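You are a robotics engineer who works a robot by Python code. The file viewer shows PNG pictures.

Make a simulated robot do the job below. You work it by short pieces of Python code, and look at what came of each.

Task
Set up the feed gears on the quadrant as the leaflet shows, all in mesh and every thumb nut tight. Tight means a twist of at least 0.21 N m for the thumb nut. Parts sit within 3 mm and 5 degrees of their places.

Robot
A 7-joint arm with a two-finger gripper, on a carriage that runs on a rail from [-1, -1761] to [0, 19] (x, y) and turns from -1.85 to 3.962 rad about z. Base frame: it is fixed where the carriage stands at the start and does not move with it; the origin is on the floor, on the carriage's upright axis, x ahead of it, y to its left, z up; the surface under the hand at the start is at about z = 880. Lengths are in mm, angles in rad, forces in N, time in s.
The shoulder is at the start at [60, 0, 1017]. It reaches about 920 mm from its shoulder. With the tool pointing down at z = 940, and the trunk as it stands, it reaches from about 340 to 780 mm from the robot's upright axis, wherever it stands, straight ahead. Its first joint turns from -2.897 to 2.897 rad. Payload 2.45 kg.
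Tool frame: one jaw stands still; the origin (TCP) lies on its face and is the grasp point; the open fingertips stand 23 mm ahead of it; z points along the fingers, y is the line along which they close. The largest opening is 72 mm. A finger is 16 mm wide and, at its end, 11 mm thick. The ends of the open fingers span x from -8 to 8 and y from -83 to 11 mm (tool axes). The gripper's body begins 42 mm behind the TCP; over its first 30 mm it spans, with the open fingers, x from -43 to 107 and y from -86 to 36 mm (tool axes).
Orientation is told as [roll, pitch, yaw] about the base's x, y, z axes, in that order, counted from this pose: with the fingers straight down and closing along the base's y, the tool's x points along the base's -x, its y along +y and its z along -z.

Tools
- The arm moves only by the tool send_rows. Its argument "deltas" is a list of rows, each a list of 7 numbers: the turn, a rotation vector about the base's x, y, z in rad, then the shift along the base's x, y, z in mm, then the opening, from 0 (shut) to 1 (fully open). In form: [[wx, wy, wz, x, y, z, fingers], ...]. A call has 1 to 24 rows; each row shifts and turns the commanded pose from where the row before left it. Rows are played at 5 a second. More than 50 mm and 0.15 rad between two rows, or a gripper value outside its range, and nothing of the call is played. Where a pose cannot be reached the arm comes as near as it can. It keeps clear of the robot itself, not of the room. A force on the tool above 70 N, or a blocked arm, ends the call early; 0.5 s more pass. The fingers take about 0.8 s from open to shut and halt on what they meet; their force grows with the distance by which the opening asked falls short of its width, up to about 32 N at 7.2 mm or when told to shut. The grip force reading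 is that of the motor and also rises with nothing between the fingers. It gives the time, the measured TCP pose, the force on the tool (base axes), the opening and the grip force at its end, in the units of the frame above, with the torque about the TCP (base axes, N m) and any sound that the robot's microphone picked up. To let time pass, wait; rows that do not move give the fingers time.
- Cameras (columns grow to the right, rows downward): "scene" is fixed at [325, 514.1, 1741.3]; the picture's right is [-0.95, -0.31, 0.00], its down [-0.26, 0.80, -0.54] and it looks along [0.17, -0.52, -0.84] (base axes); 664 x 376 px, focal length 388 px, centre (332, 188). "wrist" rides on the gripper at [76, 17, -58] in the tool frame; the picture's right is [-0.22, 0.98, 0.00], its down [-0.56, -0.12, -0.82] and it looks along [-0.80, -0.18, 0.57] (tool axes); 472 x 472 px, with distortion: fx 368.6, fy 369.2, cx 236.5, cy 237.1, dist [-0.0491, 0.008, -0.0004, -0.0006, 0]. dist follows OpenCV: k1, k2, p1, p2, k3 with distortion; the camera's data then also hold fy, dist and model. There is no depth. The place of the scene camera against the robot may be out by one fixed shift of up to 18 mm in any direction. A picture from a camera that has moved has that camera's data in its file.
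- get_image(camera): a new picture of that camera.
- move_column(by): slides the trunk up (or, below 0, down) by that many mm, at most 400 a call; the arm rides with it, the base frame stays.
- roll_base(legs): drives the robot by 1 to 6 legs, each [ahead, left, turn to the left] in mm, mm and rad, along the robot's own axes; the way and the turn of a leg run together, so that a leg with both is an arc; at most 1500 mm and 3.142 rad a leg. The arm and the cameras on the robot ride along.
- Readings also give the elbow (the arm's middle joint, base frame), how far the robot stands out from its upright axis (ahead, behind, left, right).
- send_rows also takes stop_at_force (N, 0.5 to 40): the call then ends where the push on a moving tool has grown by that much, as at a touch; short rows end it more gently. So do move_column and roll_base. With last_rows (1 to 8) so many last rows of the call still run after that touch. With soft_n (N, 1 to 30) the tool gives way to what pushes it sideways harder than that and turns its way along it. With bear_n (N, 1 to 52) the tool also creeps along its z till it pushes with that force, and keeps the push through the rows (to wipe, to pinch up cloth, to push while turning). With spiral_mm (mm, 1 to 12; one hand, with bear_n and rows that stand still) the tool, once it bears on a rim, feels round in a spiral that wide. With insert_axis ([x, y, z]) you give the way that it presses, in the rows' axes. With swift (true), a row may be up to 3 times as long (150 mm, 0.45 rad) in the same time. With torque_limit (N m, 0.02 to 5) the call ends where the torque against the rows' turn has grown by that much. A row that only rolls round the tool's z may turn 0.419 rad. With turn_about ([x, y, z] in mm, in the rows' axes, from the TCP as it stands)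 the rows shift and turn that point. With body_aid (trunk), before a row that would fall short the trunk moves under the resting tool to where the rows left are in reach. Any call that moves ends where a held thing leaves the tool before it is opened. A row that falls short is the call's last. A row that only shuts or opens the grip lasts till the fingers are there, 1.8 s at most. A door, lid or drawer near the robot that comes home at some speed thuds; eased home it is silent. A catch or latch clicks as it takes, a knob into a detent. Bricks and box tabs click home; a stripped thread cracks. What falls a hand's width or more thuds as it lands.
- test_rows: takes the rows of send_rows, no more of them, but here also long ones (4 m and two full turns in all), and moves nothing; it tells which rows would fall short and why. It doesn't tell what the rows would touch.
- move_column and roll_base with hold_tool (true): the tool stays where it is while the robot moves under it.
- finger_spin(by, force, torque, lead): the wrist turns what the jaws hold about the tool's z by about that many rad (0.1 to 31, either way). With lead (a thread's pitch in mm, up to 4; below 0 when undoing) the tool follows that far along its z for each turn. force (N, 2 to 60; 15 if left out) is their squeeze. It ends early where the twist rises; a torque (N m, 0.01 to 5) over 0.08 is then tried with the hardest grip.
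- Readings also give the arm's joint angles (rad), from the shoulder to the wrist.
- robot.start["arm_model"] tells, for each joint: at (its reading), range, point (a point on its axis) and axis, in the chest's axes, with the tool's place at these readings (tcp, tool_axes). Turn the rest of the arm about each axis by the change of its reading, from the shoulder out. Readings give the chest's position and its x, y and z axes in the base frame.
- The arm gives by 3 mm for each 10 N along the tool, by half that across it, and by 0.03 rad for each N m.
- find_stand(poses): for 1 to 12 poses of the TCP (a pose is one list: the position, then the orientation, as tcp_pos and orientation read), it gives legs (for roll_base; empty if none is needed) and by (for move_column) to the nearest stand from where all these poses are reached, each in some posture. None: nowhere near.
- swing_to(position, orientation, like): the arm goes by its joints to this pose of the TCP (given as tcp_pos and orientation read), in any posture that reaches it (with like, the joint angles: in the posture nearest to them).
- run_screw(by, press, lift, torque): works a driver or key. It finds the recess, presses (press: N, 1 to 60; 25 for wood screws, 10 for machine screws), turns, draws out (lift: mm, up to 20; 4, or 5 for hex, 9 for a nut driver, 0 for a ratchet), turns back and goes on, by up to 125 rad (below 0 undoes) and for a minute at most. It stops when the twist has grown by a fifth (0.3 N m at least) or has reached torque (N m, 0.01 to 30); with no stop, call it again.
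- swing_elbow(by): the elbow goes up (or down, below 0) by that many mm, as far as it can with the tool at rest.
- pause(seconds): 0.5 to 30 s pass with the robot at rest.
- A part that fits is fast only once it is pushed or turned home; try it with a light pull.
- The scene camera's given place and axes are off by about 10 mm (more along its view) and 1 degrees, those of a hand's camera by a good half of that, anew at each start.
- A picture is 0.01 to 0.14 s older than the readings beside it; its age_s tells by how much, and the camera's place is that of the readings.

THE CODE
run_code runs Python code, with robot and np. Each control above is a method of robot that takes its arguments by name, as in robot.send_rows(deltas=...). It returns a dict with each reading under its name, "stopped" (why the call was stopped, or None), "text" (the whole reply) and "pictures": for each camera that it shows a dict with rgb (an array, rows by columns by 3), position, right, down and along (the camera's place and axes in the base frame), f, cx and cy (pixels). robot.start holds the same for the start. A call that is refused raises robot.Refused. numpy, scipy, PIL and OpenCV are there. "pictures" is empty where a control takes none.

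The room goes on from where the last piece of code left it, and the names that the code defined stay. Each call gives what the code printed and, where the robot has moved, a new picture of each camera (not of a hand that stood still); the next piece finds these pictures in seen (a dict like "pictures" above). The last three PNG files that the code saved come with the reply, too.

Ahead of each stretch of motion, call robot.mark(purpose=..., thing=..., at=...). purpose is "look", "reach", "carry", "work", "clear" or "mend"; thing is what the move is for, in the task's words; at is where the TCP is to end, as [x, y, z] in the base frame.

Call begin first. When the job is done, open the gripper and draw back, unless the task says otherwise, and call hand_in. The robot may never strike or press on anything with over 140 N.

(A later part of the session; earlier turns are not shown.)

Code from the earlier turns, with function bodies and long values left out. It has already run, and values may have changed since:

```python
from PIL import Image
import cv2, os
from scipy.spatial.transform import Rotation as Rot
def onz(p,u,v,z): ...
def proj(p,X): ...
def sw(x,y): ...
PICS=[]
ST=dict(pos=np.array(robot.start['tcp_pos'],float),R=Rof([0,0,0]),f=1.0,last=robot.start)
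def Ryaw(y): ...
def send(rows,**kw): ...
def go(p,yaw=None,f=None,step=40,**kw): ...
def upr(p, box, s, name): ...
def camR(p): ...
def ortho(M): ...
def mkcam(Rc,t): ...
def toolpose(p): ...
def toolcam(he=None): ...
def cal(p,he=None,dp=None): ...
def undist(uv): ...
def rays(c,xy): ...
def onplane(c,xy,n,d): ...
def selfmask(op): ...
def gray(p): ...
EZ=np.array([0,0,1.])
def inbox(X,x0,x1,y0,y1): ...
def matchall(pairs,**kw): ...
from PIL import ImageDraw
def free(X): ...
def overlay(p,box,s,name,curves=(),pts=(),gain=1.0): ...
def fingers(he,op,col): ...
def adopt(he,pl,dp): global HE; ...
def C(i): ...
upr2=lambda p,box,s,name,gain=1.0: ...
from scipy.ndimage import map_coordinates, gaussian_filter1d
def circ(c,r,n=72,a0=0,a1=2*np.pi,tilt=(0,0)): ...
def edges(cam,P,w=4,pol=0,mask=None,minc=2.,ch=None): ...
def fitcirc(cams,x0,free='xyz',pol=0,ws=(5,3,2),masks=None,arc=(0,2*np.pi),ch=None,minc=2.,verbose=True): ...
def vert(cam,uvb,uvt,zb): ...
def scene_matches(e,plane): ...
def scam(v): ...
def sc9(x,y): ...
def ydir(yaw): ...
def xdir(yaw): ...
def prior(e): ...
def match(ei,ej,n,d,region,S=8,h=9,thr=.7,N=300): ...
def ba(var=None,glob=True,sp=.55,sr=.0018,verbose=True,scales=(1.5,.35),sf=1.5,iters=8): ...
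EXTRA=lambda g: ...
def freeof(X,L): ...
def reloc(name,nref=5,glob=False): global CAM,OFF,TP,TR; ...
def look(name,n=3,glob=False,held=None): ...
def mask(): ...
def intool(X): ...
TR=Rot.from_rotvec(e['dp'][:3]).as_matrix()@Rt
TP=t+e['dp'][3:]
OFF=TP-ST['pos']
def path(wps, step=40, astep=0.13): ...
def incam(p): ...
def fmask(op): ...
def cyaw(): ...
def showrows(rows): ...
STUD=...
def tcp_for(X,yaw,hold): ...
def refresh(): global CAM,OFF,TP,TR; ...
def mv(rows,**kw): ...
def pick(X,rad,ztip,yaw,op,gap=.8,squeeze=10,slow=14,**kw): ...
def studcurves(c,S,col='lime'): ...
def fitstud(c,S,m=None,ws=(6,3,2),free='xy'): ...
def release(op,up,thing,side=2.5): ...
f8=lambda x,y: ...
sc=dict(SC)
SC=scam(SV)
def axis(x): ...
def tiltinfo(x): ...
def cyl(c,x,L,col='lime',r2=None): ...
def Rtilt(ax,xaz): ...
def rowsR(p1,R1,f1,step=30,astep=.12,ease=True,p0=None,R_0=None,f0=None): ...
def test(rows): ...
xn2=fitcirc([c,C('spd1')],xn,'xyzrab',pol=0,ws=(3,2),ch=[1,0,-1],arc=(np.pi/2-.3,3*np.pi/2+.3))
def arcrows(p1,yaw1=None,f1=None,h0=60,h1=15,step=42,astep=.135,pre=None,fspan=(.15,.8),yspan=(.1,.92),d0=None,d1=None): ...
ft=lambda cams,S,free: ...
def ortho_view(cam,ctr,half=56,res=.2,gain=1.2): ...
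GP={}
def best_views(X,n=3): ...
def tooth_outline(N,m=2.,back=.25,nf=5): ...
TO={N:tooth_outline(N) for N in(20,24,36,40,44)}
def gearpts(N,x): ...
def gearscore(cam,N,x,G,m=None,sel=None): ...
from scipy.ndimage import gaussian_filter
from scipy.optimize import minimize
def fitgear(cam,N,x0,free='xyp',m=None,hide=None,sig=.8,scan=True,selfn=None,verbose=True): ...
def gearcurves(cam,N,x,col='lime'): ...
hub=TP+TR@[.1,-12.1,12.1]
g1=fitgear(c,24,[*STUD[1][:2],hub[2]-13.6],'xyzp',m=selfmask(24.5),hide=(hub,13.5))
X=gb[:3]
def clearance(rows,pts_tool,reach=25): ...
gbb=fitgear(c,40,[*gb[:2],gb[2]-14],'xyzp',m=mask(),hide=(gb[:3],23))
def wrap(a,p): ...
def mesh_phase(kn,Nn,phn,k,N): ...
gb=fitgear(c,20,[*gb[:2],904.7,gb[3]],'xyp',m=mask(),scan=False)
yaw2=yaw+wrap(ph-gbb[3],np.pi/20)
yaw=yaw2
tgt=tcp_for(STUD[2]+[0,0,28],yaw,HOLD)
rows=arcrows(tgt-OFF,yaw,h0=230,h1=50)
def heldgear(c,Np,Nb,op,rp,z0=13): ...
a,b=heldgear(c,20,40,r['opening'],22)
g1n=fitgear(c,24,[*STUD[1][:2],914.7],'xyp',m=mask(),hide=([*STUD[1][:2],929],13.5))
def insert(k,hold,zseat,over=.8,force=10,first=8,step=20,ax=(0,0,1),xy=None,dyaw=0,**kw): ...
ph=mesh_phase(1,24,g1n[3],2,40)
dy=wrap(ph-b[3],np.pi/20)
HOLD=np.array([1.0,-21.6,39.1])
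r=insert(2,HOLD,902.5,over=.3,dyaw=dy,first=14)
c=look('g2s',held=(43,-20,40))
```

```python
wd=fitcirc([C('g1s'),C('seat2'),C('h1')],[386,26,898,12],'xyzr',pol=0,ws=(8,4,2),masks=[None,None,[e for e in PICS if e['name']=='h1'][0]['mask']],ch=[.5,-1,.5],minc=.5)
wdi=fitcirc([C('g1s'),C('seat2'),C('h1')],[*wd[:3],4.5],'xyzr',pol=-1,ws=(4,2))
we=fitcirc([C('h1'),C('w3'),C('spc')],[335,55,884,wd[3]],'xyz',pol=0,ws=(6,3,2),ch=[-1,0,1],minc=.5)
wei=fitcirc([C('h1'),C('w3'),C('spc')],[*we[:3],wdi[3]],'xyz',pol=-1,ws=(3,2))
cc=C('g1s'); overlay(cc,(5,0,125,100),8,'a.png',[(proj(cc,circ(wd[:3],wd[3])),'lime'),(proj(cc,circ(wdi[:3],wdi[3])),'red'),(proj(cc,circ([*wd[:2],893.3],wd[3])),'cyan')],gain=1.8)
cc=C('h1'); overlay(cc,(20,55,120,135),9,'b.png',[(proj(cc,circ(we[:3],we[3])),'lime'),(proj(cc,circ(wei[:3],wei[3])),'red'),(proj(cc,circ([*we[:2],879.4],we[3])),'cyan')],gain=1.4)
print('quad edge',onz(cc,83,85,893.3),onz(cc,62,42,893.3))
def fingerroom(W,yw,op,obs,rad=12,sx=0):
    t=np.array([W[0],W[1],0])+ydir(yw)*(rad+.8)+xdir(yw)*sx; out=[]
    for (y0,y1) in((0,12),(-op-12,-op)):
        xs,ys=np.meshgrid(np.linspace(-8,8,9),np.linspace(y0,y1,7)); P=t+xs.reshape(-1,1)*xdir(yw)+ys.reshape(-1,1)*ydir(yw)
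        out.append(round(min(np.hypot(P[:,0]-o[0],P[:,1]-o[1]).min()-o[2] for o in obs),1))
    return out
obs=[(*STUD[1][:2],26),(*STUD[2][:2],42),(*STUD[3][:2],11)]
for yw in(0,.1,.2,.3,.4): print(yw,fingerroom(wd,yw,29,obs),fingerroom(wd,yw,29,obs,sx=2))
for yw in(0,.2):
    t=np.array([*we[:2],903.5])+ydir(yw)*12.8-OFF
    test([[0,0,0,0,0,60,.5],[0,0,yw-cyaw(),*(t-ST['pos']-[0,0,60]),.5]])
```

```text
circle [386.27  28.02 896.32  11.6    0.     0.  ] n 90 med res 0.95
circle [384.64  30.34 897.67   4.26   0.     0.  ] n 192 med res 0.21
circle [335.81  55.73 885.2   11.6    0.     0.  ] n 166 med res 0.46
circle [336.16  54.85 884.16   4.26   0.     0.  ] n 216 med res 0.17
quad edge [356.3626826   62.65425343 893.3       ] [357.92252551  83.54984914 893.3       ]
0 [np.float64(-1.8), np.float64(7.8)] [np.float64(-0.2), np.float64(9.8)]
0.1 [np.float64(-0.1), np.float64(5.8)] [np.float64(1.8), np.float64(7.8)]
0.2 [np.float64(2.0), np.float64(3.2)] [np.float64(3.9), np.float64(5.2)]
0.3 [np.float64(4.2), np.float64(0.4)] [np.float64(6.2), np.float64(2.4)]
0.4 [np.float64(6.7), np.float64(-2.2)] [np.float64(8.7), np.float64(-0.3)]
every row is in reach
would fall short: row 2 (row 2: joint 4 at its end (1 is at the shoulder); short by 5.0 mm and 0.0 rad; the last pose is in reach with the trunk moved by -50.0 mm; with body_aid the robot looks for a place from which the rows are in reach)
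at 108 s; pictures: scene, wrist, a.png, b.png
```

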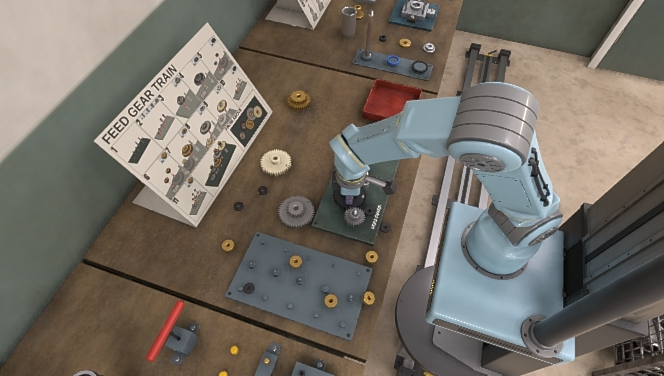

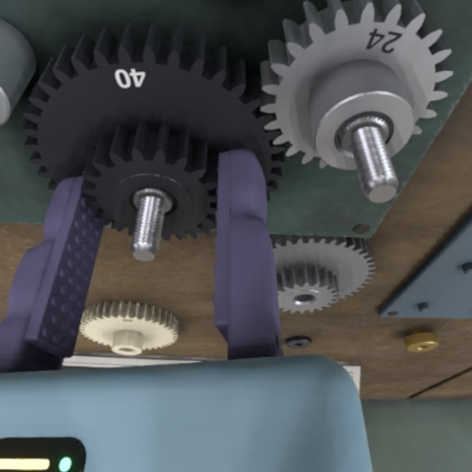

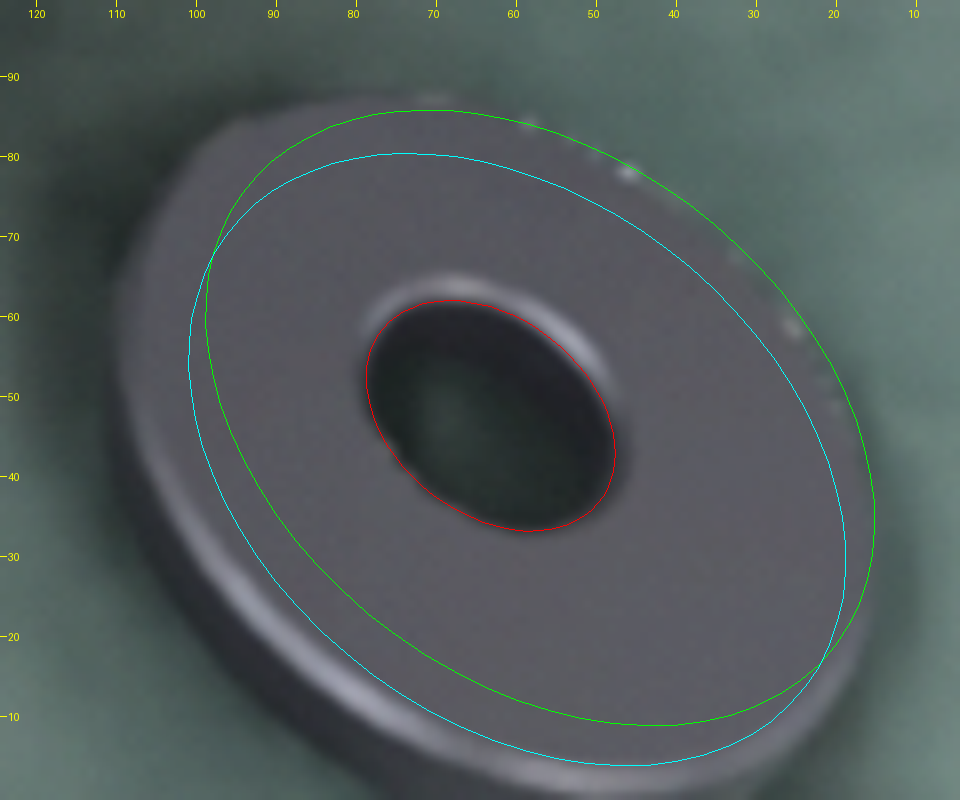

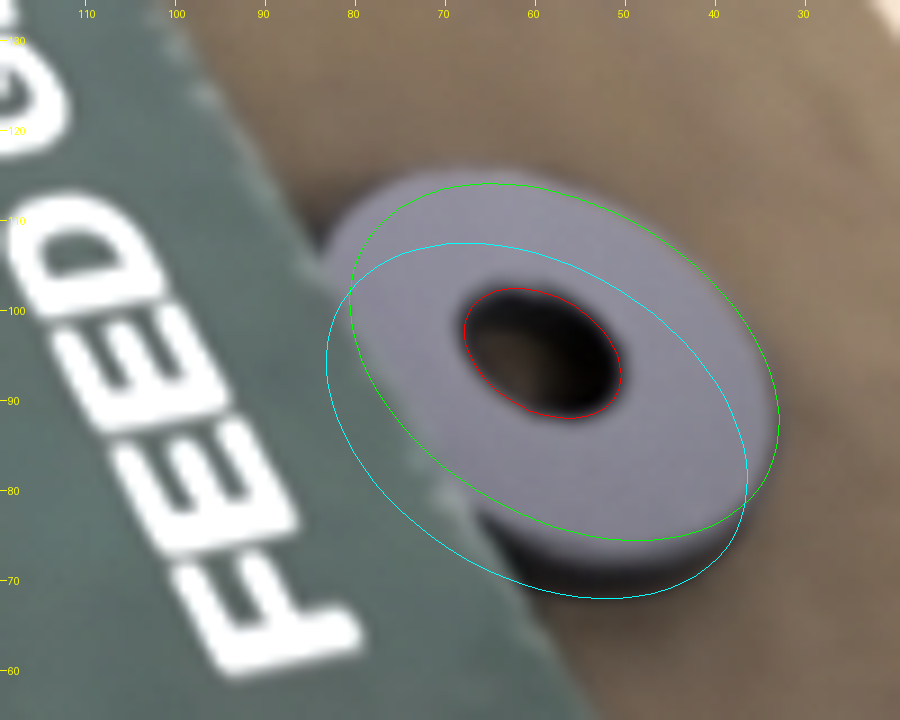

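```python
wd=fitcirc([C('g1s'),C('seat2')],[384.6,30.3,897.8,13],'xyzr',pol=0,ws=(3,2),ch=[.5,-1,.5],minc=.5)
we=fitcirc([C('h1'),C('w3'),C('spc')],[336.2,54.85,884.2,13],'zr',pol=0,ws=(2,2),ch=[-1,0,1],minc=.5)
for yw in(.25,.3,.35,.4,.45): print(yw,[[float(v) for v in fingerroom(wdi,yw,30,obs,rad=13,sx=s)] for s in(0,1.5,3)])
for dz in(0,):
  for yw in(0,.15):
    t=np.array([*wei[:2],903.5])+ydir(yw)*13.8-OFF
    test([[0,0,0,0,0,60,.5],[0,0,yw-cyaw(),*(t-ST['pos']-[0,0,60]),.5]])
print(robot.find_stand(poses=[[336,68.6,903,0,0,0],[694,-258,918,0,0,0],[704,134,903,0,0,0],[678,242,908,0,0,0]])['text'])
```

```text
circle [384.78  30.37 897.47  12.98   0.     0.  ] n 114 med res 0.45
circle [336.2   54.85 884.03  12.83   0.     0.  ] n 176 med res 0.21
0.25 [[3.6, 3.0], [5.1, 4.5], [6.6, 6.0]]
0.3 [[4.9, 1.7], [6.4, 3.2], [7.9, 4.7]]
0.35 [[6.1, 0.4], [7.6, 1.9], [9.1, 3.3]]
0.4 [[7.3, -0.8], [8.8, 0.6], [10.3, 2.0]]
0.45 [[8.3, -2.0], [9.8, -0.6], [11.3, 0.8]]
every row is in reach
would fall short: row 2 (row 2: joint 4 at its end (1 is at the shoulder); short by 4.0 mm and 0.0 rad; another posture of the arm reaches the last pose; with body_aid the robot looks for a place from which the rows are in reach)
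legs: []
by: 0.0
at 108 s; pictures: scene, wrist
```

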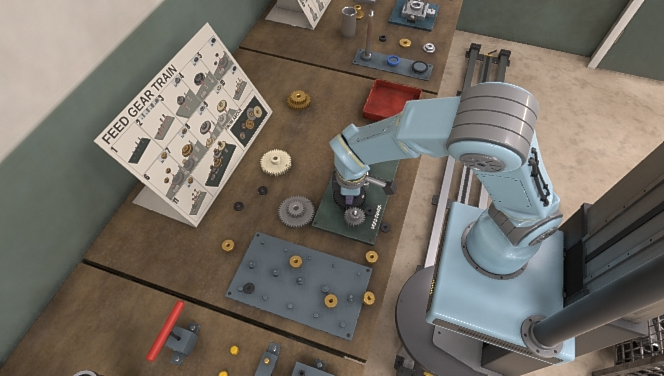

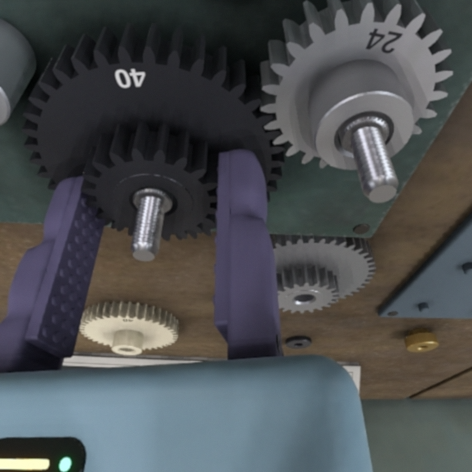

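```python
e=[q for q in PICS if q['name']=='spl'][0]; Rt,t=toolpose(e['pic']); Rr=Rot.from_rotvec(e['dp'][:3]).as_matrix()@Rt; t=t+e['dp'][3:]
im=Image.fromarray(sc['rgb'][235:290,180:240]).resize((60*18,55*18),Image.BICUBIC); d=ImageDraw.Draw(im)
L=lambda P,col:d.line([tuple((v+.5-[180,235])*18) for v in proj(SC,t+np.array(P,float)@Rr.T)],fill=col)
for y,col in((-86,'red'),(-80,'yellow'),(-74,'lime')):
    L([[-20,y,-42],[20,y,-42],[20,y,-76],[-20,y,-76],[-20,y,-42]],col)
L([[20,27,-42],[20,-86,-42]],'cyan')
L([[8,-33.5,-20],[8,-33.5,23],[8,-44.5,23],[8,-44.5,0]],'magenta');L([[8,0,-20],[8,0,23],[8,11,23],[8,11,0]],'magenta')
im.save('a.png')
```

```text
at 108 s; pictures: a.png
```

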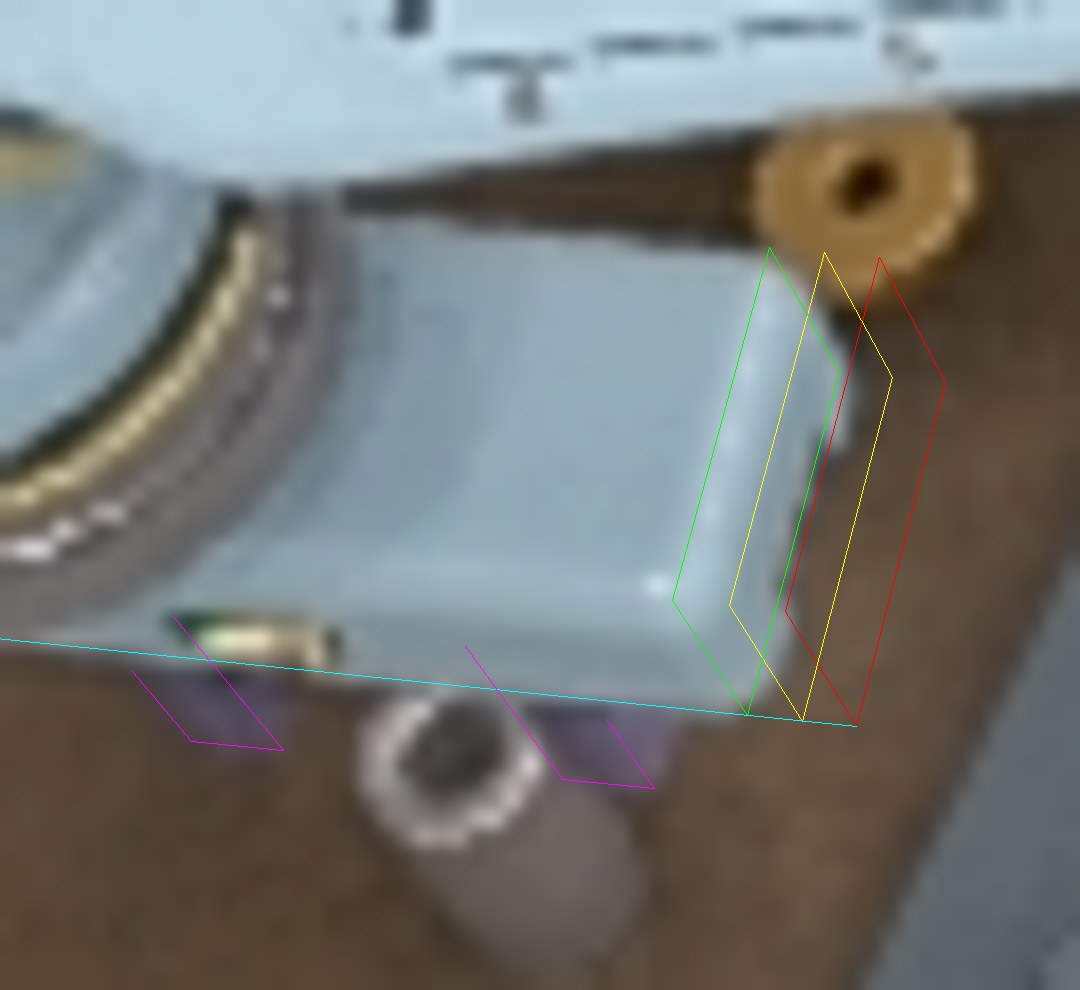

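```python
release(52,46,'black gear')
yaw=0.28
X=np.array([384.7,30.3,898.]); tgt=X+[0,0,46]+ydir(yaw)*14.5+xdir(yaw)*1
robot.mark(purpose='reach',thing='washer',at=(X+[0,0,19.5]+ydir(yaw)*13.8).tolist())
rows=arcrows(tgt-OFF,yaw,31/72,h0=12,h1=60,step=28); showrows(rows); assert test(rows)
assert clearance(rows,[[0,6,23],[0,-36,23],[0,-50,23]],reach=18)>5
r=mv(rows)
c=look('wd')
def fitwasher(c,X,z,m=None,ws=(8,4,2)):
    x=fitcirc([c],[X[0],X[1],z-.4,4.27],'xy',pol=-1,masks=[m],ws=ws); x[2]=z; return x
x=fitwasher(c,X,898.1,mask()); print(intool(x[:3]))
overlay(c,(80,40,300,240),4,'a.png',[(proj(c,circ(x[:3]-[0,0,.4],4.27)),'red'),(proj(c,circ(x[:3]-[0,0,.4],13)),'lime'),(proj(c,circ([*x[:2],893.7],13)),'cyan')],gain=1.6)
```

```text
t 109.3 tcp [438.8, 36.6, 989.0] aim [439.3  34.  988.4] ori [-0.006, -0.001, 0.281] F [0.0, 0.6, 0.7] T [0.0, 0.0, 0.01] op 51.5 g 0.0 {}
[[430.0, 36.0, 995.0], [408.0, 39.0, 993.0], [390.0, 42.0, 980.0], [381.0, 44.0, 960.0], [380.0, 44.0, 947.0], [380.0, 44.0, 944.0]]
every row is in reach
clearance over studs {2: 18}
t 110.7 tcp [380.0, 44.5, 944.1] aim [379.7  44.  944. ] ori [0.002, -0.002, 0.278] F [0.0, 0.4, -0.5] T [-0.01, -0.03, -0.01] op 30.4 g 0.0 {}
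  wd tcp [380.4   44.46 945.03] -prior [ 0.11 -0.42  0.77] sd [0.11 0.1  0.18] -cmd [-1.41 -4.07  4.51]
  matches 339 inl 0.74 med 0.41
  tilt vs cmd [ 0.0035 -0.0013  0.0004]
circle [384.64  30.26 897.7    4.27   0.     0.  ] n 72 med res 0.16
[ -0.04071665 -14.96134261  46.88141143]
at 111 s; pictures: scene, wrist, a.png
```

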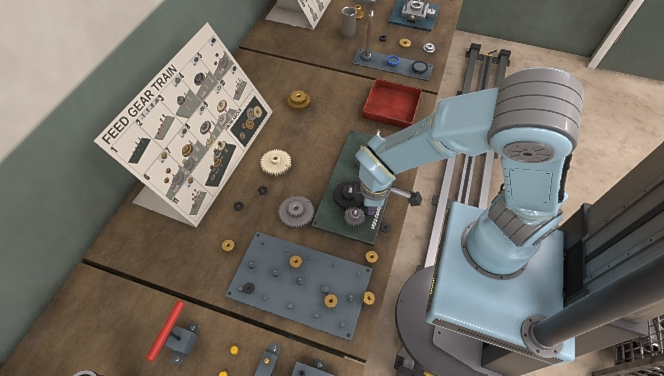

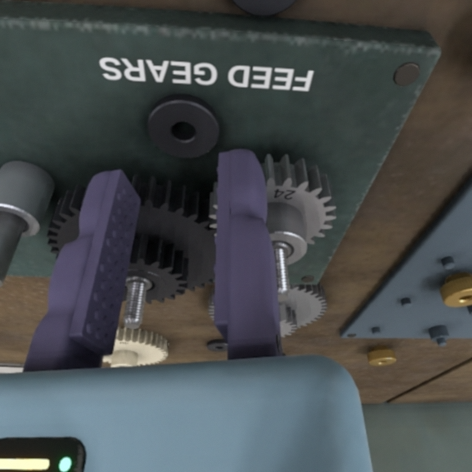

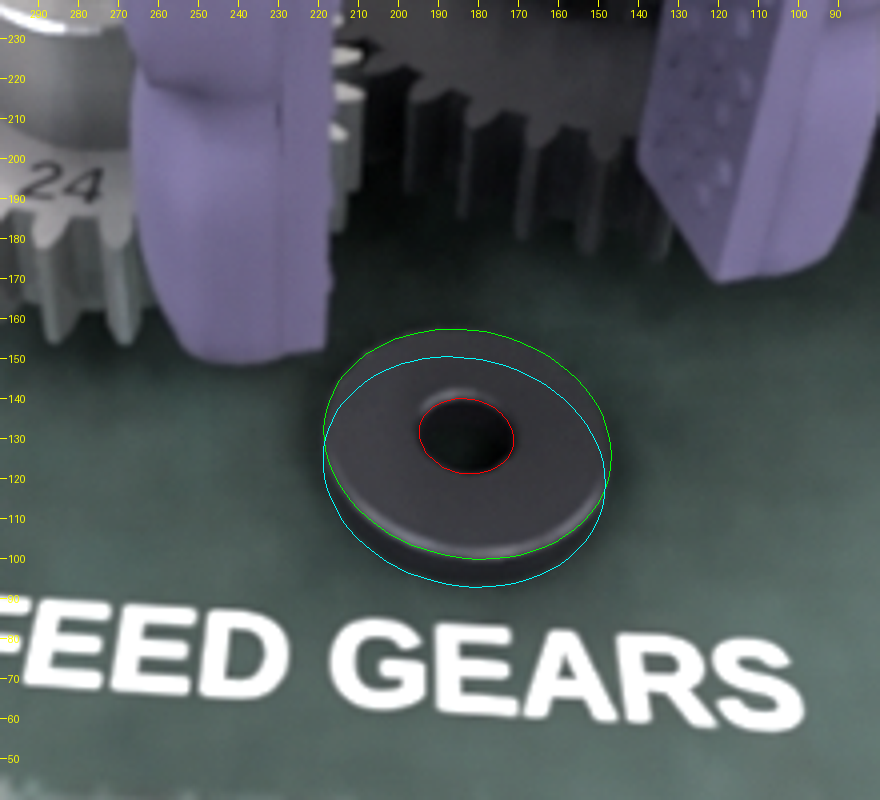

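```python
def down_to(X,rad,ztip,yaw,op,gap=1.2,sx=0,force=4):
    g=np.array([X[0],X[1],ztip+23])+ydir(yaw)*(rad+gap)+xdir(yaw)*sx-OFF
    d=g-ST['pos']; w=Rot.from_matrix(Ryaw(yaw)@TR.T).as_rotvec(); h=-d[2]
    rows=[[*w,d[0],d[1],-min(5,h*.3),op/72]]; h-=min(5,h*.3)
    while h>9: s=min(12,h-5); rows.append([0,0,0,0,0,-s,op/72]); h-=s
    rows+=[[0,0,0,0,0,-h*.5,op/72],[0,0,0,0,0,-h*.3,op/72],[0,0,0,0,0,-h*.2,op/72]]
    r=mv(rows,stop_at_force=force); ST['R']=Ryaw(yaw); return r
r=down_to(x,13,894.8,yaw,30.4,sx=1)
c=look('wd_low'); print('tips',TP[2]-23)
x=fitwasher(c,x,898.1,mask(),ws=(4,2)); print(intool(x[:3]))
```

```text
t 112.4 tcp [379.6, 43.9, 918.0] aim [379.8  43.6 917.8] ori [-0.004, 0.0, 0.279] F [-0.5, 0.0, -0.2] T [-0.01, -0.01, -0.06] op 30.4 g 0.0 {}
  wd_low tcp [379.    44.04 918.65] -prior [-0.44 -0.03  0.56] sd [0.04 0.03 0.04] -cmd [-2.17 -3.66  5.36]
  matches 498 inl 0.76 med 0.4
  tilt vs cmd [-0.0038 -0.0027 -0.0015]
tips 895.6508869683663
circle [384.73  30.27 897.7    4.27   0.     0.  ] n 72 med res 0.19
[ -1.6896823  -14.72895834  20.61887444]
at 112 s; pictures: scene, wrist
```

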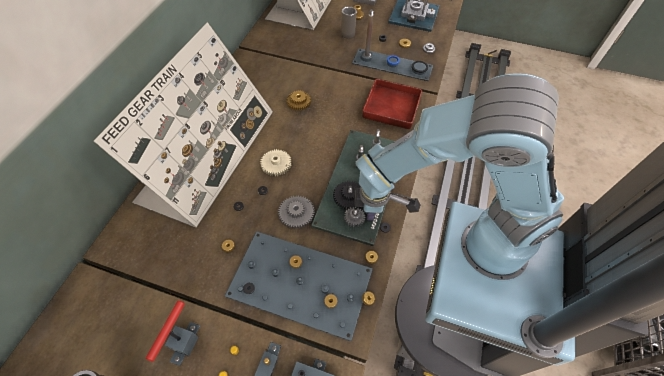

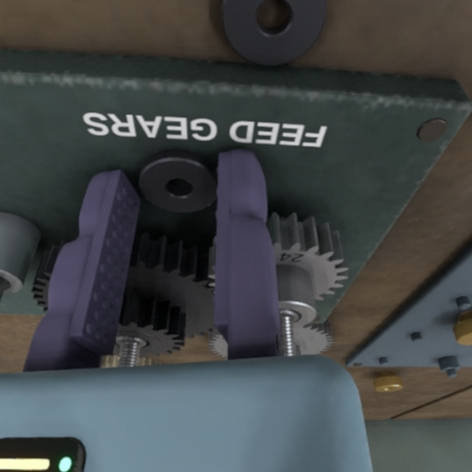

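```python
d=-ydir(yaw)*.7-xdir(yaw)*.5
r=mv([[0,0,0,d[0],d[1],-1.7,ST['f']]],stop_at_force=4)
r=mv([[0,0,0,0,0,0,16/72]])
assert 23<r['opening']<27
HOLD=np.array([-1,-12.6,24.])
tgt=tcp_for(STUD[2]+[0,0,16],yaw,HOLD)
robot.mark(purpose='carry',thing='washer',at=tcp_for([*STUD[2][:2],929.6],yaw,HOLD).tolist())
rows=arcrows(tgt-OFF,yaw,h0=55,h1=22,step=28,pre=[(ST['pos']+[0,0,7],None),(ST['pos']+[0,0,25],None)]); showrows(rows); assert test(rows)
assert clearance(rows,[[0,6,23],[0,-13,24],[0,-31,23]],reach=18)>5
r=mv(rows)
c=look('wd_h',held=(13,17,26)); tc=incam(PICS[-1]['pic'])
def heldwasher(tc,op,z=19):
    m=fmask(op); h=fitcirc([tc],[0,-12.6,z,4.27],'xy',pol=-1,masks=[m],ws=(8,4,2))
    o=fitcirc([tc],[*h[:3],13],'xyz',pol=0,masks=[m],ws=(2,2),minc=1); o2=fitcirc([tc],o,'xyzb',pol=0,masks=[m],ws=(2,2),minc=1); return h,o,o2
h,o,o2=heldwasher(tc,r['opening'])
ft([c],STUD[2],'xy')
overlay(c,(110,60,270,240),5,'a.png',[(proj(tc,circ(h[:3],4.27)),'red'),(proj(tc,circ(o[:3],13)),'cyan'),(proj(tc,circ(o[:3]+[0,0,4],13)),'cyan')]+studcurves(c,STUD[2]),gain=1.6)
```

```text
STOPPED: stopped in row 1: the force on the tool changed by as much as was asked; the commanded pose now lies on the row's line, as far along as the tool got
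t 113.4 tcp [378.9, 43.8, 917.5] aim [378.9  43.8 917.5] ori [-0.002, 0.0, 0.279] F [-1.4, -0.2, 0.5] T [-0.01, 0.0, 0.02] op 30.4 g 0.1 {}
t 113.9 tcp [378.9, 43.8, 917.5] aim [378.9  43.8 917.5] ori [-0.004, 0.0, 0.279] F [1.1, -0.8, 0.1] T [-0.01, -0.02, 0.01] op 24.4 g 30.4 {}
[[379.0, 44.0, 924.0], [379.0, 44.0, 942.0], [380.0, 43.0, 956.0], [390.0, 40.0, 978.0], [407.0, 34.0, 993.0], [429.0, 26.0, 999.0], [439.0, 22.0, 993.0], [440.0, 22.0, 989.0]]
every row is in reach
clearance over studs {2: 16}
t 115.9 tcp [440.2, 23.1, 988.6] aim [439.7  22.1 989. ] ori [-0.002, 0.002, 0.281] F [0.6, -0.2, -0.1] T [0.01, 0.06, -0.03] op 24.4 g 29.3 {}
  wd_h tcp [439.71  22.07 988.09] -prior [-0.01 -0.92  0.36] sd [0.07 0.1  0.09] -cmd [-2.11 -3.72  4.45]
  matches 492 inl 0.78 med 0.35
  tilt vs cmd [-0.0025  0.0012 -0.0018]
circle [ -0.69 -11.95  19.     4.27   0.     0.  ] n 45 med res 0.13
circle [ -1.91 -12.53  20.19  13.     0.     0.  ] n 50 med res 0.11
circle [ -2.26 -12.7   20.54  13.     0.    -0.01] n 50 med res 0.12
circle [442.92   9.75 949.     3.     0.     0.  ] n 31 med res 0.15
at 116 s; pictures: scene, wrist, a.png
```

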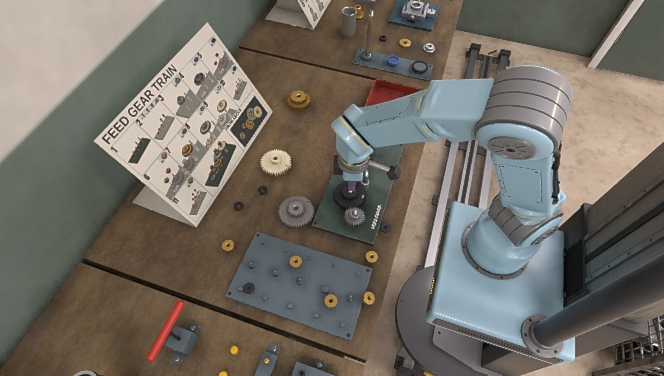

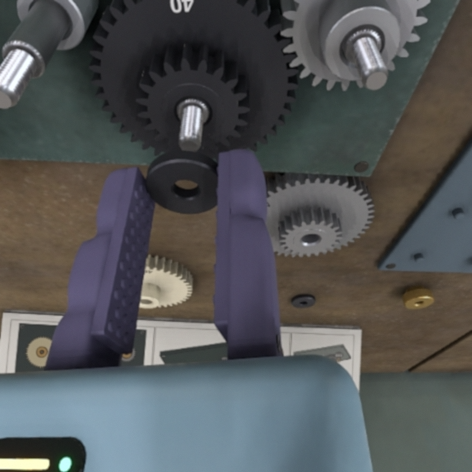

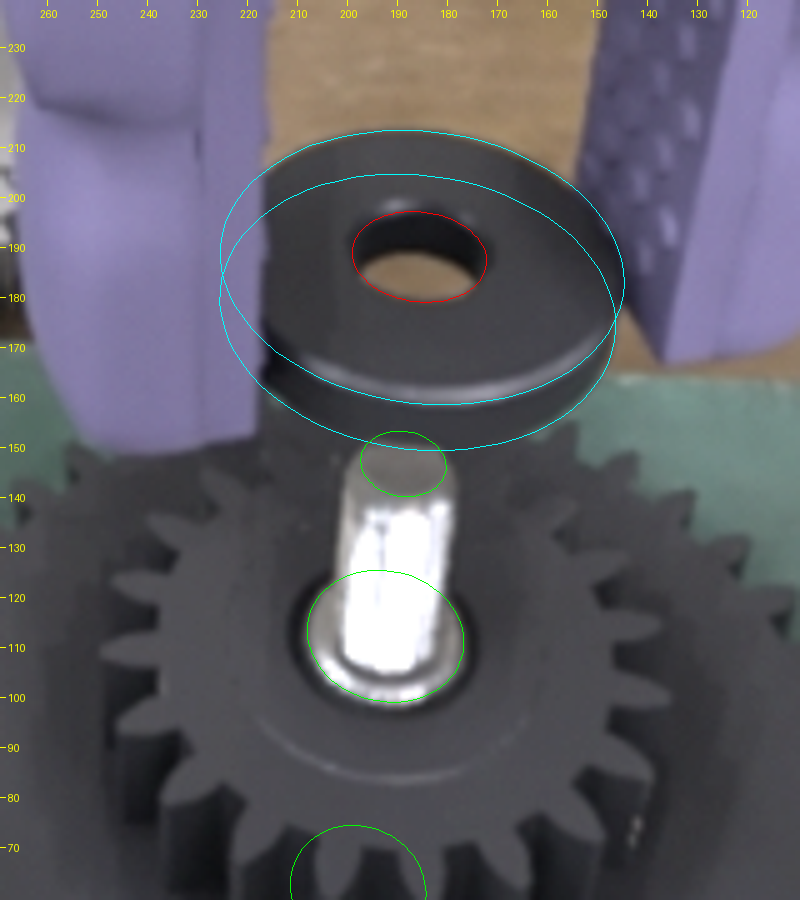

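```python
HOLD=np.array([-1.7,-12.45,24.5])
r=insert(2,HOLD,929.8,over=0,first=9,step=13,force=8)
c=look('wd_s',held=(13,-5,26)); print('bottom',TP+TR@HOLD)
overlay(c,(110,100,270,280),5,'a.png',gain=1.6)
```

```text
corr [-0.66 -0.27  0.  ] rot [ 0.0025 -0.0012  0.    ] dz -33.8
t 117.6 tcp [439.4, 23.2, 953.0] aim [439.   21.8 954.3] ori [-0.004, 0.002, 0.281] F [-0.4, -0.6, 0.5] T [0.01, 0.02, -0.02] op 24.4 g 29.3 {}
  wd_s tcp [439.46  22.33 954.46] -prior [ 0.3  -0.88  1.09] sd [0.05 0.06 0.06] -cmd [-1.7  -3.19  4.62]
  matches 606 inl 0.6 med 0.51
  tilt vs cmd [-0.0049  0.0019 -0.0016]
bottom [444.49770631  10.76739474 929.98420451]
at 118 s; pictures: scene, wrist, a.png
```

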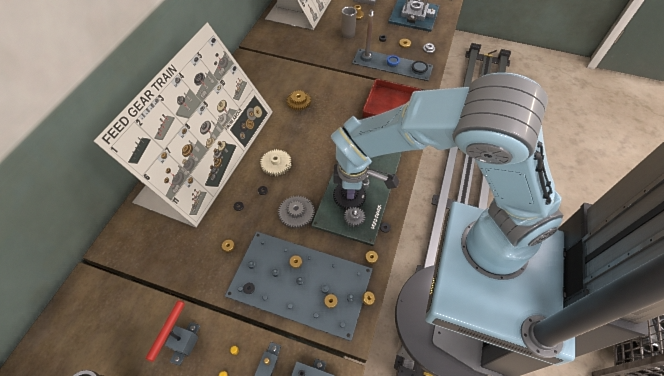

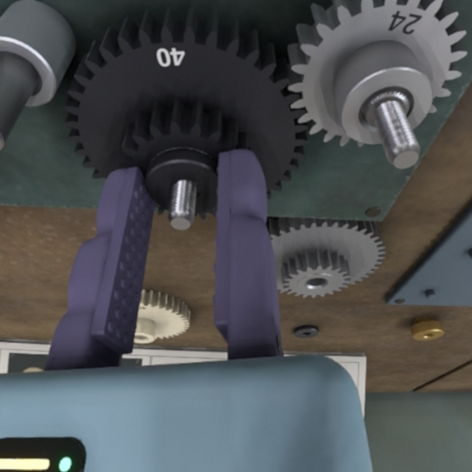

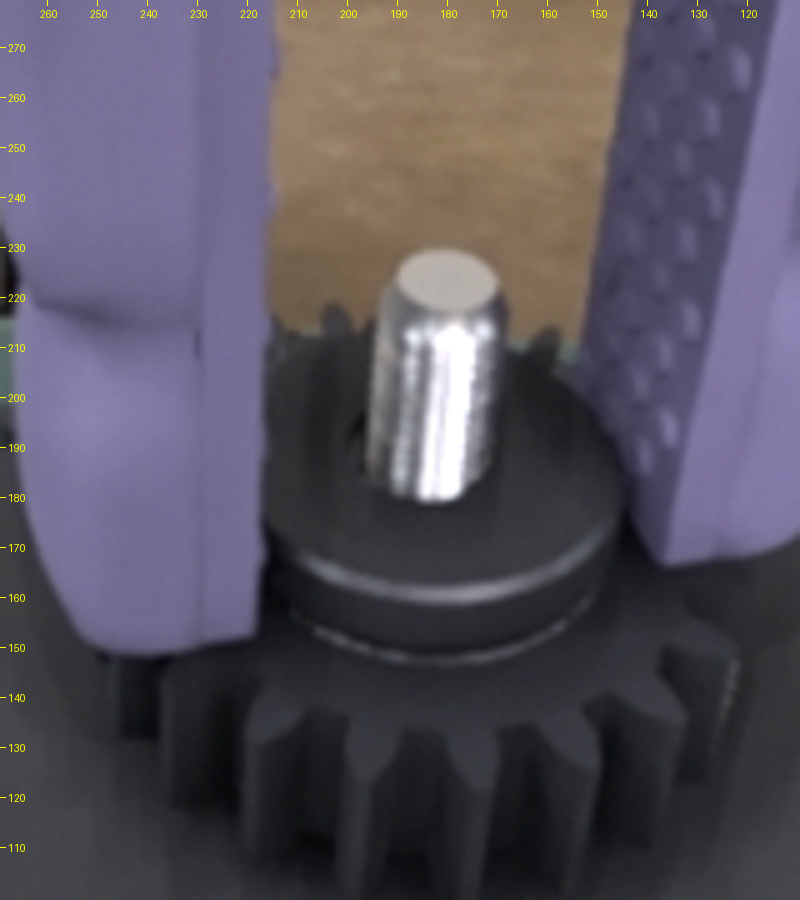

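```python
release(33,30,'washer')
yaw=-0.04
X=np.array([336.2,54.85,884.4]); tgt=X+[0,0,46]+ydir(yaw)*15
robot.mark(purpose='reach',thing='washer',at=(X+[0,0,19.5]+ydir(yaw)*14).tolist())
rows=arcrows(tgt-OFF,yaw,32/72,h0=18,h1=75,step=32); showrows(rows)
ok=test(rows+[[0,0,0,-1,-1,-30,.4]])
assert clearance(rows,[[0,6,23],[0,-36,23],[0,-50,23]],reach=18)>4
if ok:
    r=mv(rows); print(r['joint angles'])
    c=look('we')
    x=fitwasher(c,X,884.4,mask()); print(intool(x[:3]))
    overlay(c,(80,40,300,240),4,'a.png',[(proj(c,circ(x[:3]-[0,0,.4],4.27)),'red'),(proj(c,circ(x[:3]-[0,0,.4],13)),'lime'),(proj(c,circ([*x[:2],879.8],13)),'cyan')],gain=1.6)
```

```text
t 119.3 tcp [438.9, 24.0, 983.3] aim [438.8  24.7 984.5] ori [-0.004, 0.002, 0.281] F [-0.1, -0.6, 0.4] T [0.01, 0.03, -0.01] op 32.9 g 0.1 {}
[[428.0, 30.0, 993.0], [402.0, 41.0, 995.0], [376.0, 52.0, 988.0], [354.0, 62.0, 974.0], [340.0, 69.0, 950.0], [337.0, 70.0, 935.0], [337.0, 70.0, 930.0]]
every row is in reach
clearance over studs {2: 17}
t 121.2 tcp [337.0, 71.7, 931.8] aim [336.8  69.8 930.4] ori [-0.006, 0.002, -0.036] F [0.1, -0.5, 1.0] T [0.03, -0.04, 0.02] op 32.9 g 0.1 {}
[-1.045, 0.372, -0.925, 2.531, 0.531, 0.552, -0.564]
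  we tcp [337.28  70.58 930.85] -prior [ 0.05 -0.56 -0.94] sd [0.11 0.06 0.12] -cmd [-1.22 -2.45  5.07]
  matches 346 inl 0.77 med 0.42
  tilt vs cmd [-0.0062  0.0026  0.0028]
circle [335.78  54.81 884.     4.27   0.     0.  ] n 72 med res 0.1
[  0.80035347 -15.52751773  46.55445791]
at 121 s; pictures: scene, wrist, a.png
```

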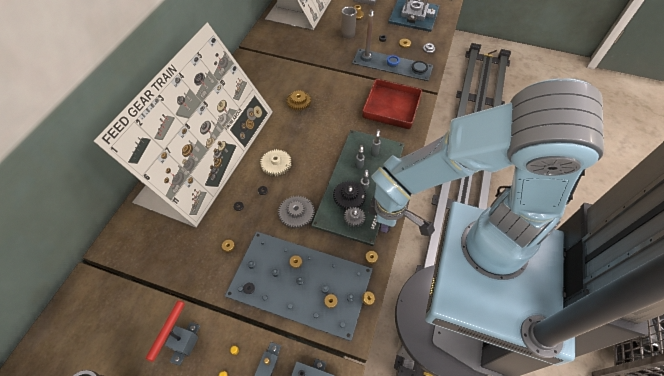

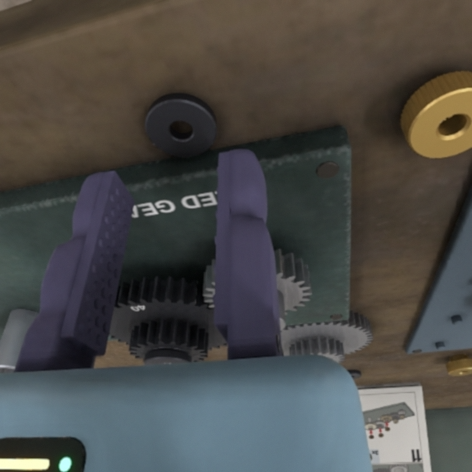

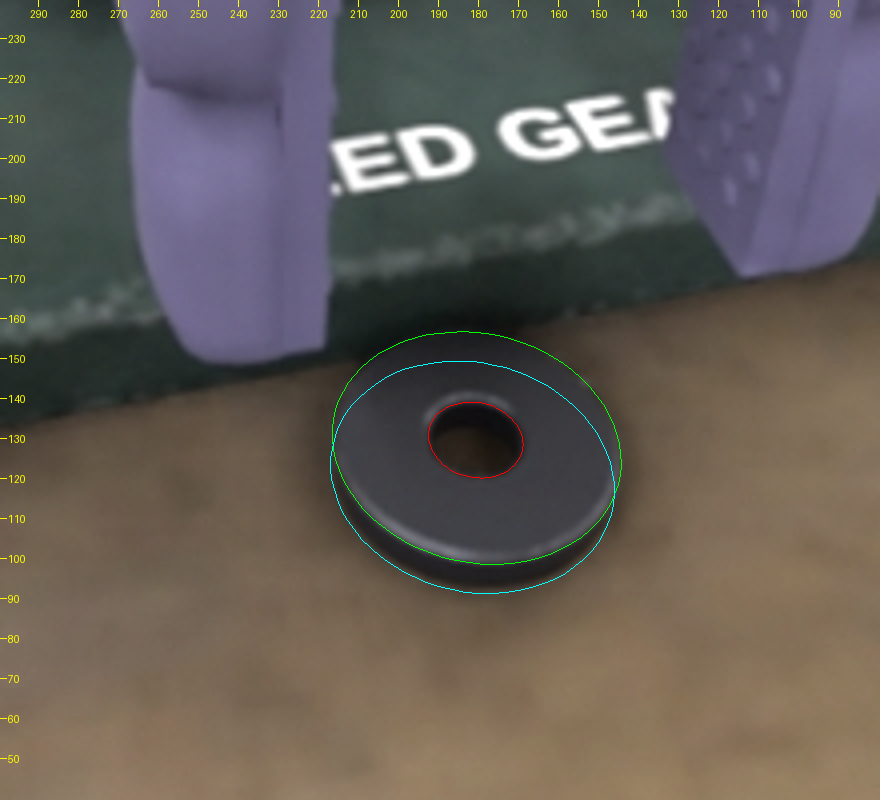

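```python
def grab_washer(x,surf,yaw,op,name,sx=0):
    r=down_to(x,13,surf+1.1,yaw,op,gap=1.0,sx=sx)
    c=look(name); tips=TP[2]-23-surf; print('tips above surface',round(tips,2))
    x=fitwasher(c,x,surf+4.9,mask(),ws=(4,2)); q=intool(x[:3]); print(q)
    assert abs(q[0])<3.5 and -op+12.5<q[1]<-12.3 and tips<4.5
    if tips>1.9 and not r['stopped']: mv([[0,0,0,0,0,-(tips-1.1),ST['f']]],stop_at_force=4)
    r=mv([[0,0,0,0,0,0,16/72]]); assert 23<r['opening']<27; return r
def carry_washer(k,yaw,name,h0,h1=22,step=32):
    global c,tc,r
    HOLD=np.array([0,-12.5,24.5]); tgt=tcp_for(STUD[k]+[0,0,16],yaw,HOLD)
    robot.mark(purpose='carry',thing='washer',at=tcp_for(STUD[k]-[0,0,19.4],yaw,HOLD).tolist())
    rows=arcrows(tgt-OFF,yaw,h0=h0,h1=h1,step=step,pre=[(ST['pos']+[0,0,6],None),(ST['pos']+[0,0,20],None)]); showrows(rows); assert test(rows)
    assert clearance(rows,[[0,6,23],[0,-13,24],[0,-31,23]],reach=22)>5
    r=mv(rows)
    c=look(name,held=(13,17,26)); tc=incam(PICS[-1]['pic'])
    h,o,o2=heldwasher(tc,r['opening'],z=19.8)
    overlay(c,(110,60,270,240),5,'a.png',[(proj(tc,circ(h[:3],4.27)),'red'),(proj(tc,circ(o[:3],13)),'cyan'),(proj(tc,circ(o[:3]+[0,0,4],13)),'cyan')]+studcurves(c,STUD[k]),gain=1.6)
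    return h,o,o2
r=grab_washer(x,879.4,yaw,31,'we_low')
h,o,o2=carry_washer(1,yaw,'we_h',h0=85,step=30)
```

```text
STOPPED: stopped in row 6: the force on the tool changed by as much as was asked; the commanded pose now lies on the row's line, as far along as the tool got
t 123.5 tcp [335.9, 68.4, 904.3] aim [335.9  68.4 904.3] ori [0.004, 0.001, -0.044] F [0.2, 0.3, -0.3] T [0.01, -0.02, 0.01] op 31.2 g 0.1 {}
  we_low tcp [336.49  68.63 903.39] -prior [-0.04  0.52 -0.3 ] sd [0.03 0.02 0.04] -cmd [-0.63 -2.22  4.16]
  matches 525 inl 0.85 med 0.38
  tilt vs cmd [ 0.0037  0.0006 -0.0028]
tips above surface 0.99
circle [335.91  54.73 883.9    4.27   0.     0.  ] n 71 med res 0.19
[ -0.03051594 -13.98213623  19.03533898]
t 124.2 tcp [335.8, 68.4, 904.3] aim [336.5  68.6 903.4] ori [0.004, 0.001, -0.044] F [0.6, 0.4, 0.4] T [-0.01, 0.04, -0.02] op 24.7 g 26.9 {}
[[336.0, 69.0, 909.0], [336.0, 69.0, 923.0], [337.0, 69.0, 937.0], [343.0, 70.0, 962.0], [357.0, 71.0, 983.0], [378.0, 74.0, 997.0], [402.0, 78.0, 1000.0], [414.0, 79.0, 993.0], [415.0, 79.0, 990.0]]
every row is in reach
clearance over studs {1: 17}
t 126.3 tcp [415.2, 78.5, 989.2] aim [414.6  79.1 989.5] ori [0.004, 0.002, -0.043] F [-0.2, -0.4, -0.5] T [0.0, 0.0, -0.03] op 24.7 g 26.7 {}
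  we_h tcp [414.83  77.71 989.37] -prior [-0.25 -0.26  0.73] sd [0.07 0.12 0.13] -cmd [-0.4  -3.65  4.03]
  matches 391 inl 0.78 med 0.31
  tilt vs cmd [ 0.0038  0.0007 -0.0029]
circle [ -0.67 -12.5   19.8    4.27   0.     0.  ] n 57 med res 0.23
circle [ -0.44 -12.28  19.63  13.     0.     0.  ] n 54 med res 0.11
circle [ -0.87 -12.49  20.07  13.     0.    -0.01] n 55 med res 0.13
at 126 s; pictures: scene, wrist, a.png
```

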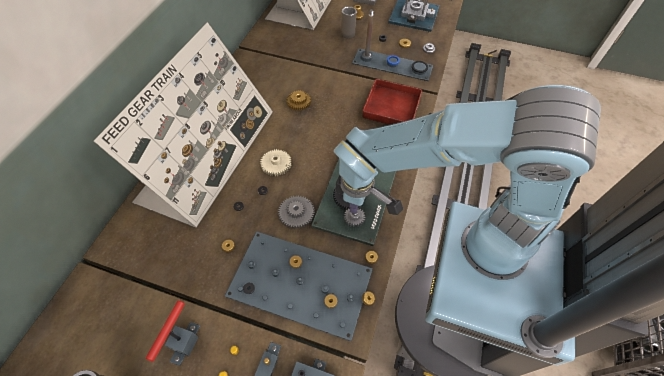

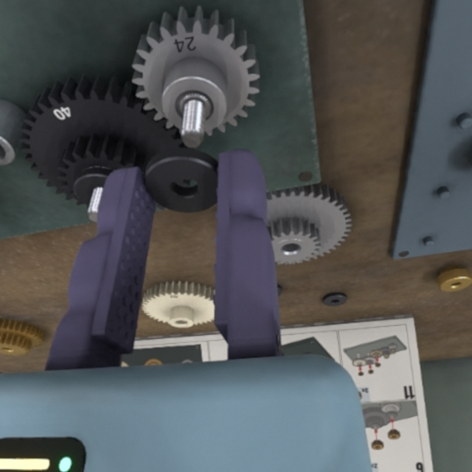

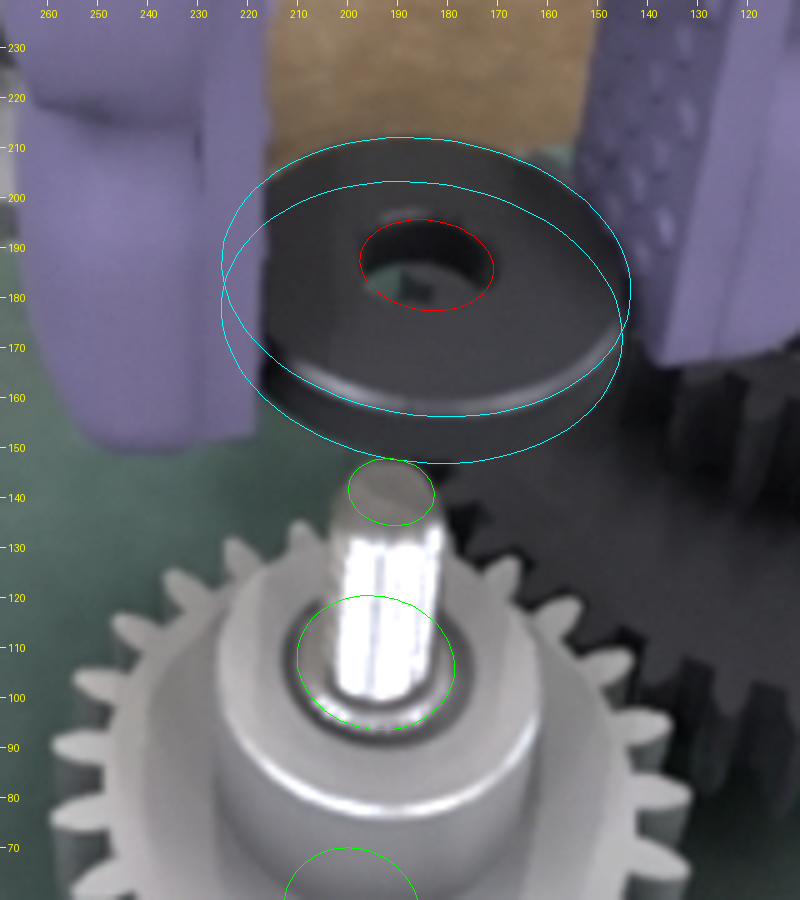

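```python
HOLD=np.array([-.5,-12.4,24.2])
r=insert(1,HOLD,929.8,over=0,first=9,step=13,force=8)
c=look('we_s',held=(13,-5,26)); print('bottom',TP+TR@HOLD)
BR_=[1,0,-1]
ne=fitcirc([C('w3'),C('we')],[346,143,893,13.7],'xyzr',pol=1,ws=(6,3,2),ch=[.6,.4,0]); 
nc=fitcirc([C('spd1'),C('spb')],[403,276,900,13.7],'xyzr',pol=1,ws=(8,3,2),ch=[.6,.4,0])
nb=fitcirc([C('g1h'),C('g1s'),C('h2')],[510,216,900,13.7],'xyzr',pol=1,ws=(5,3,2),ch=[.6,.4,0])
na=fitcirc([C('w2'),C('spa')],[679,228,893,13.7],'xyzr',pol=1,ws=(6,3,2),ch=[.6,.4,0])
cc=C('we'); overlay(cc,(385,55,472,175),7,'a.png',[(proj(cc,circ(ne[:3],ne[3])),'lime'),(proj(cc,circ(ne[:3]-[0,0,9],14)),'red')])
cc=C('spd1'); overlay(cc,(290,135,390,200),9,'b.png',cyl(cc,xn2,9)+[(proj(cc,circ(xn2[:3]-axis(xn2)*14,8,tilt=xn2[4:])),'red')])
```

```text
corr [-0.7   1.35  0.  ] rot [-0.0038 -0.0007  0.    ] dz -35.4
t 128.1 tcp [414.6, 79.5, 953.3] aim [414.1  79.1 954. ] ori [0.004, 0.0, -0.044] F [0.8, 0.9, -0.9] T [0.01, -0.01, 0.03] op 24.7 g 27.2 {}
  we_s tcp [413.69  78.81 954.47] -prior [-0.41 -0.2   1.29] sd [0.04 0.04 0.07] -cmd [-0.85 -3.91  4.5 ]
  matches 729 inl 0.83 med 0.29
  tilt vs cmd [ 0.0079  0.0011 -0.0026]
bottom [413.65445928  66.49697119 930.22121825]
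circle [346.76 145.65 894.82  13.97   0.     0.  ] n 114 med res 0.23
circle [403.08 275.58 900.16  13.6    0.     0.  ] n 117 med res 0.1
circle [509.24 216.42 900.87  14.09   0.     0.  ] n 216 med res 0.23
circle [677.43 228.71 894.85  14.11   0.     0.  ] n 131 med res 0.15
at 128 s; pictures: scene, wrist, a.png, b.png
```

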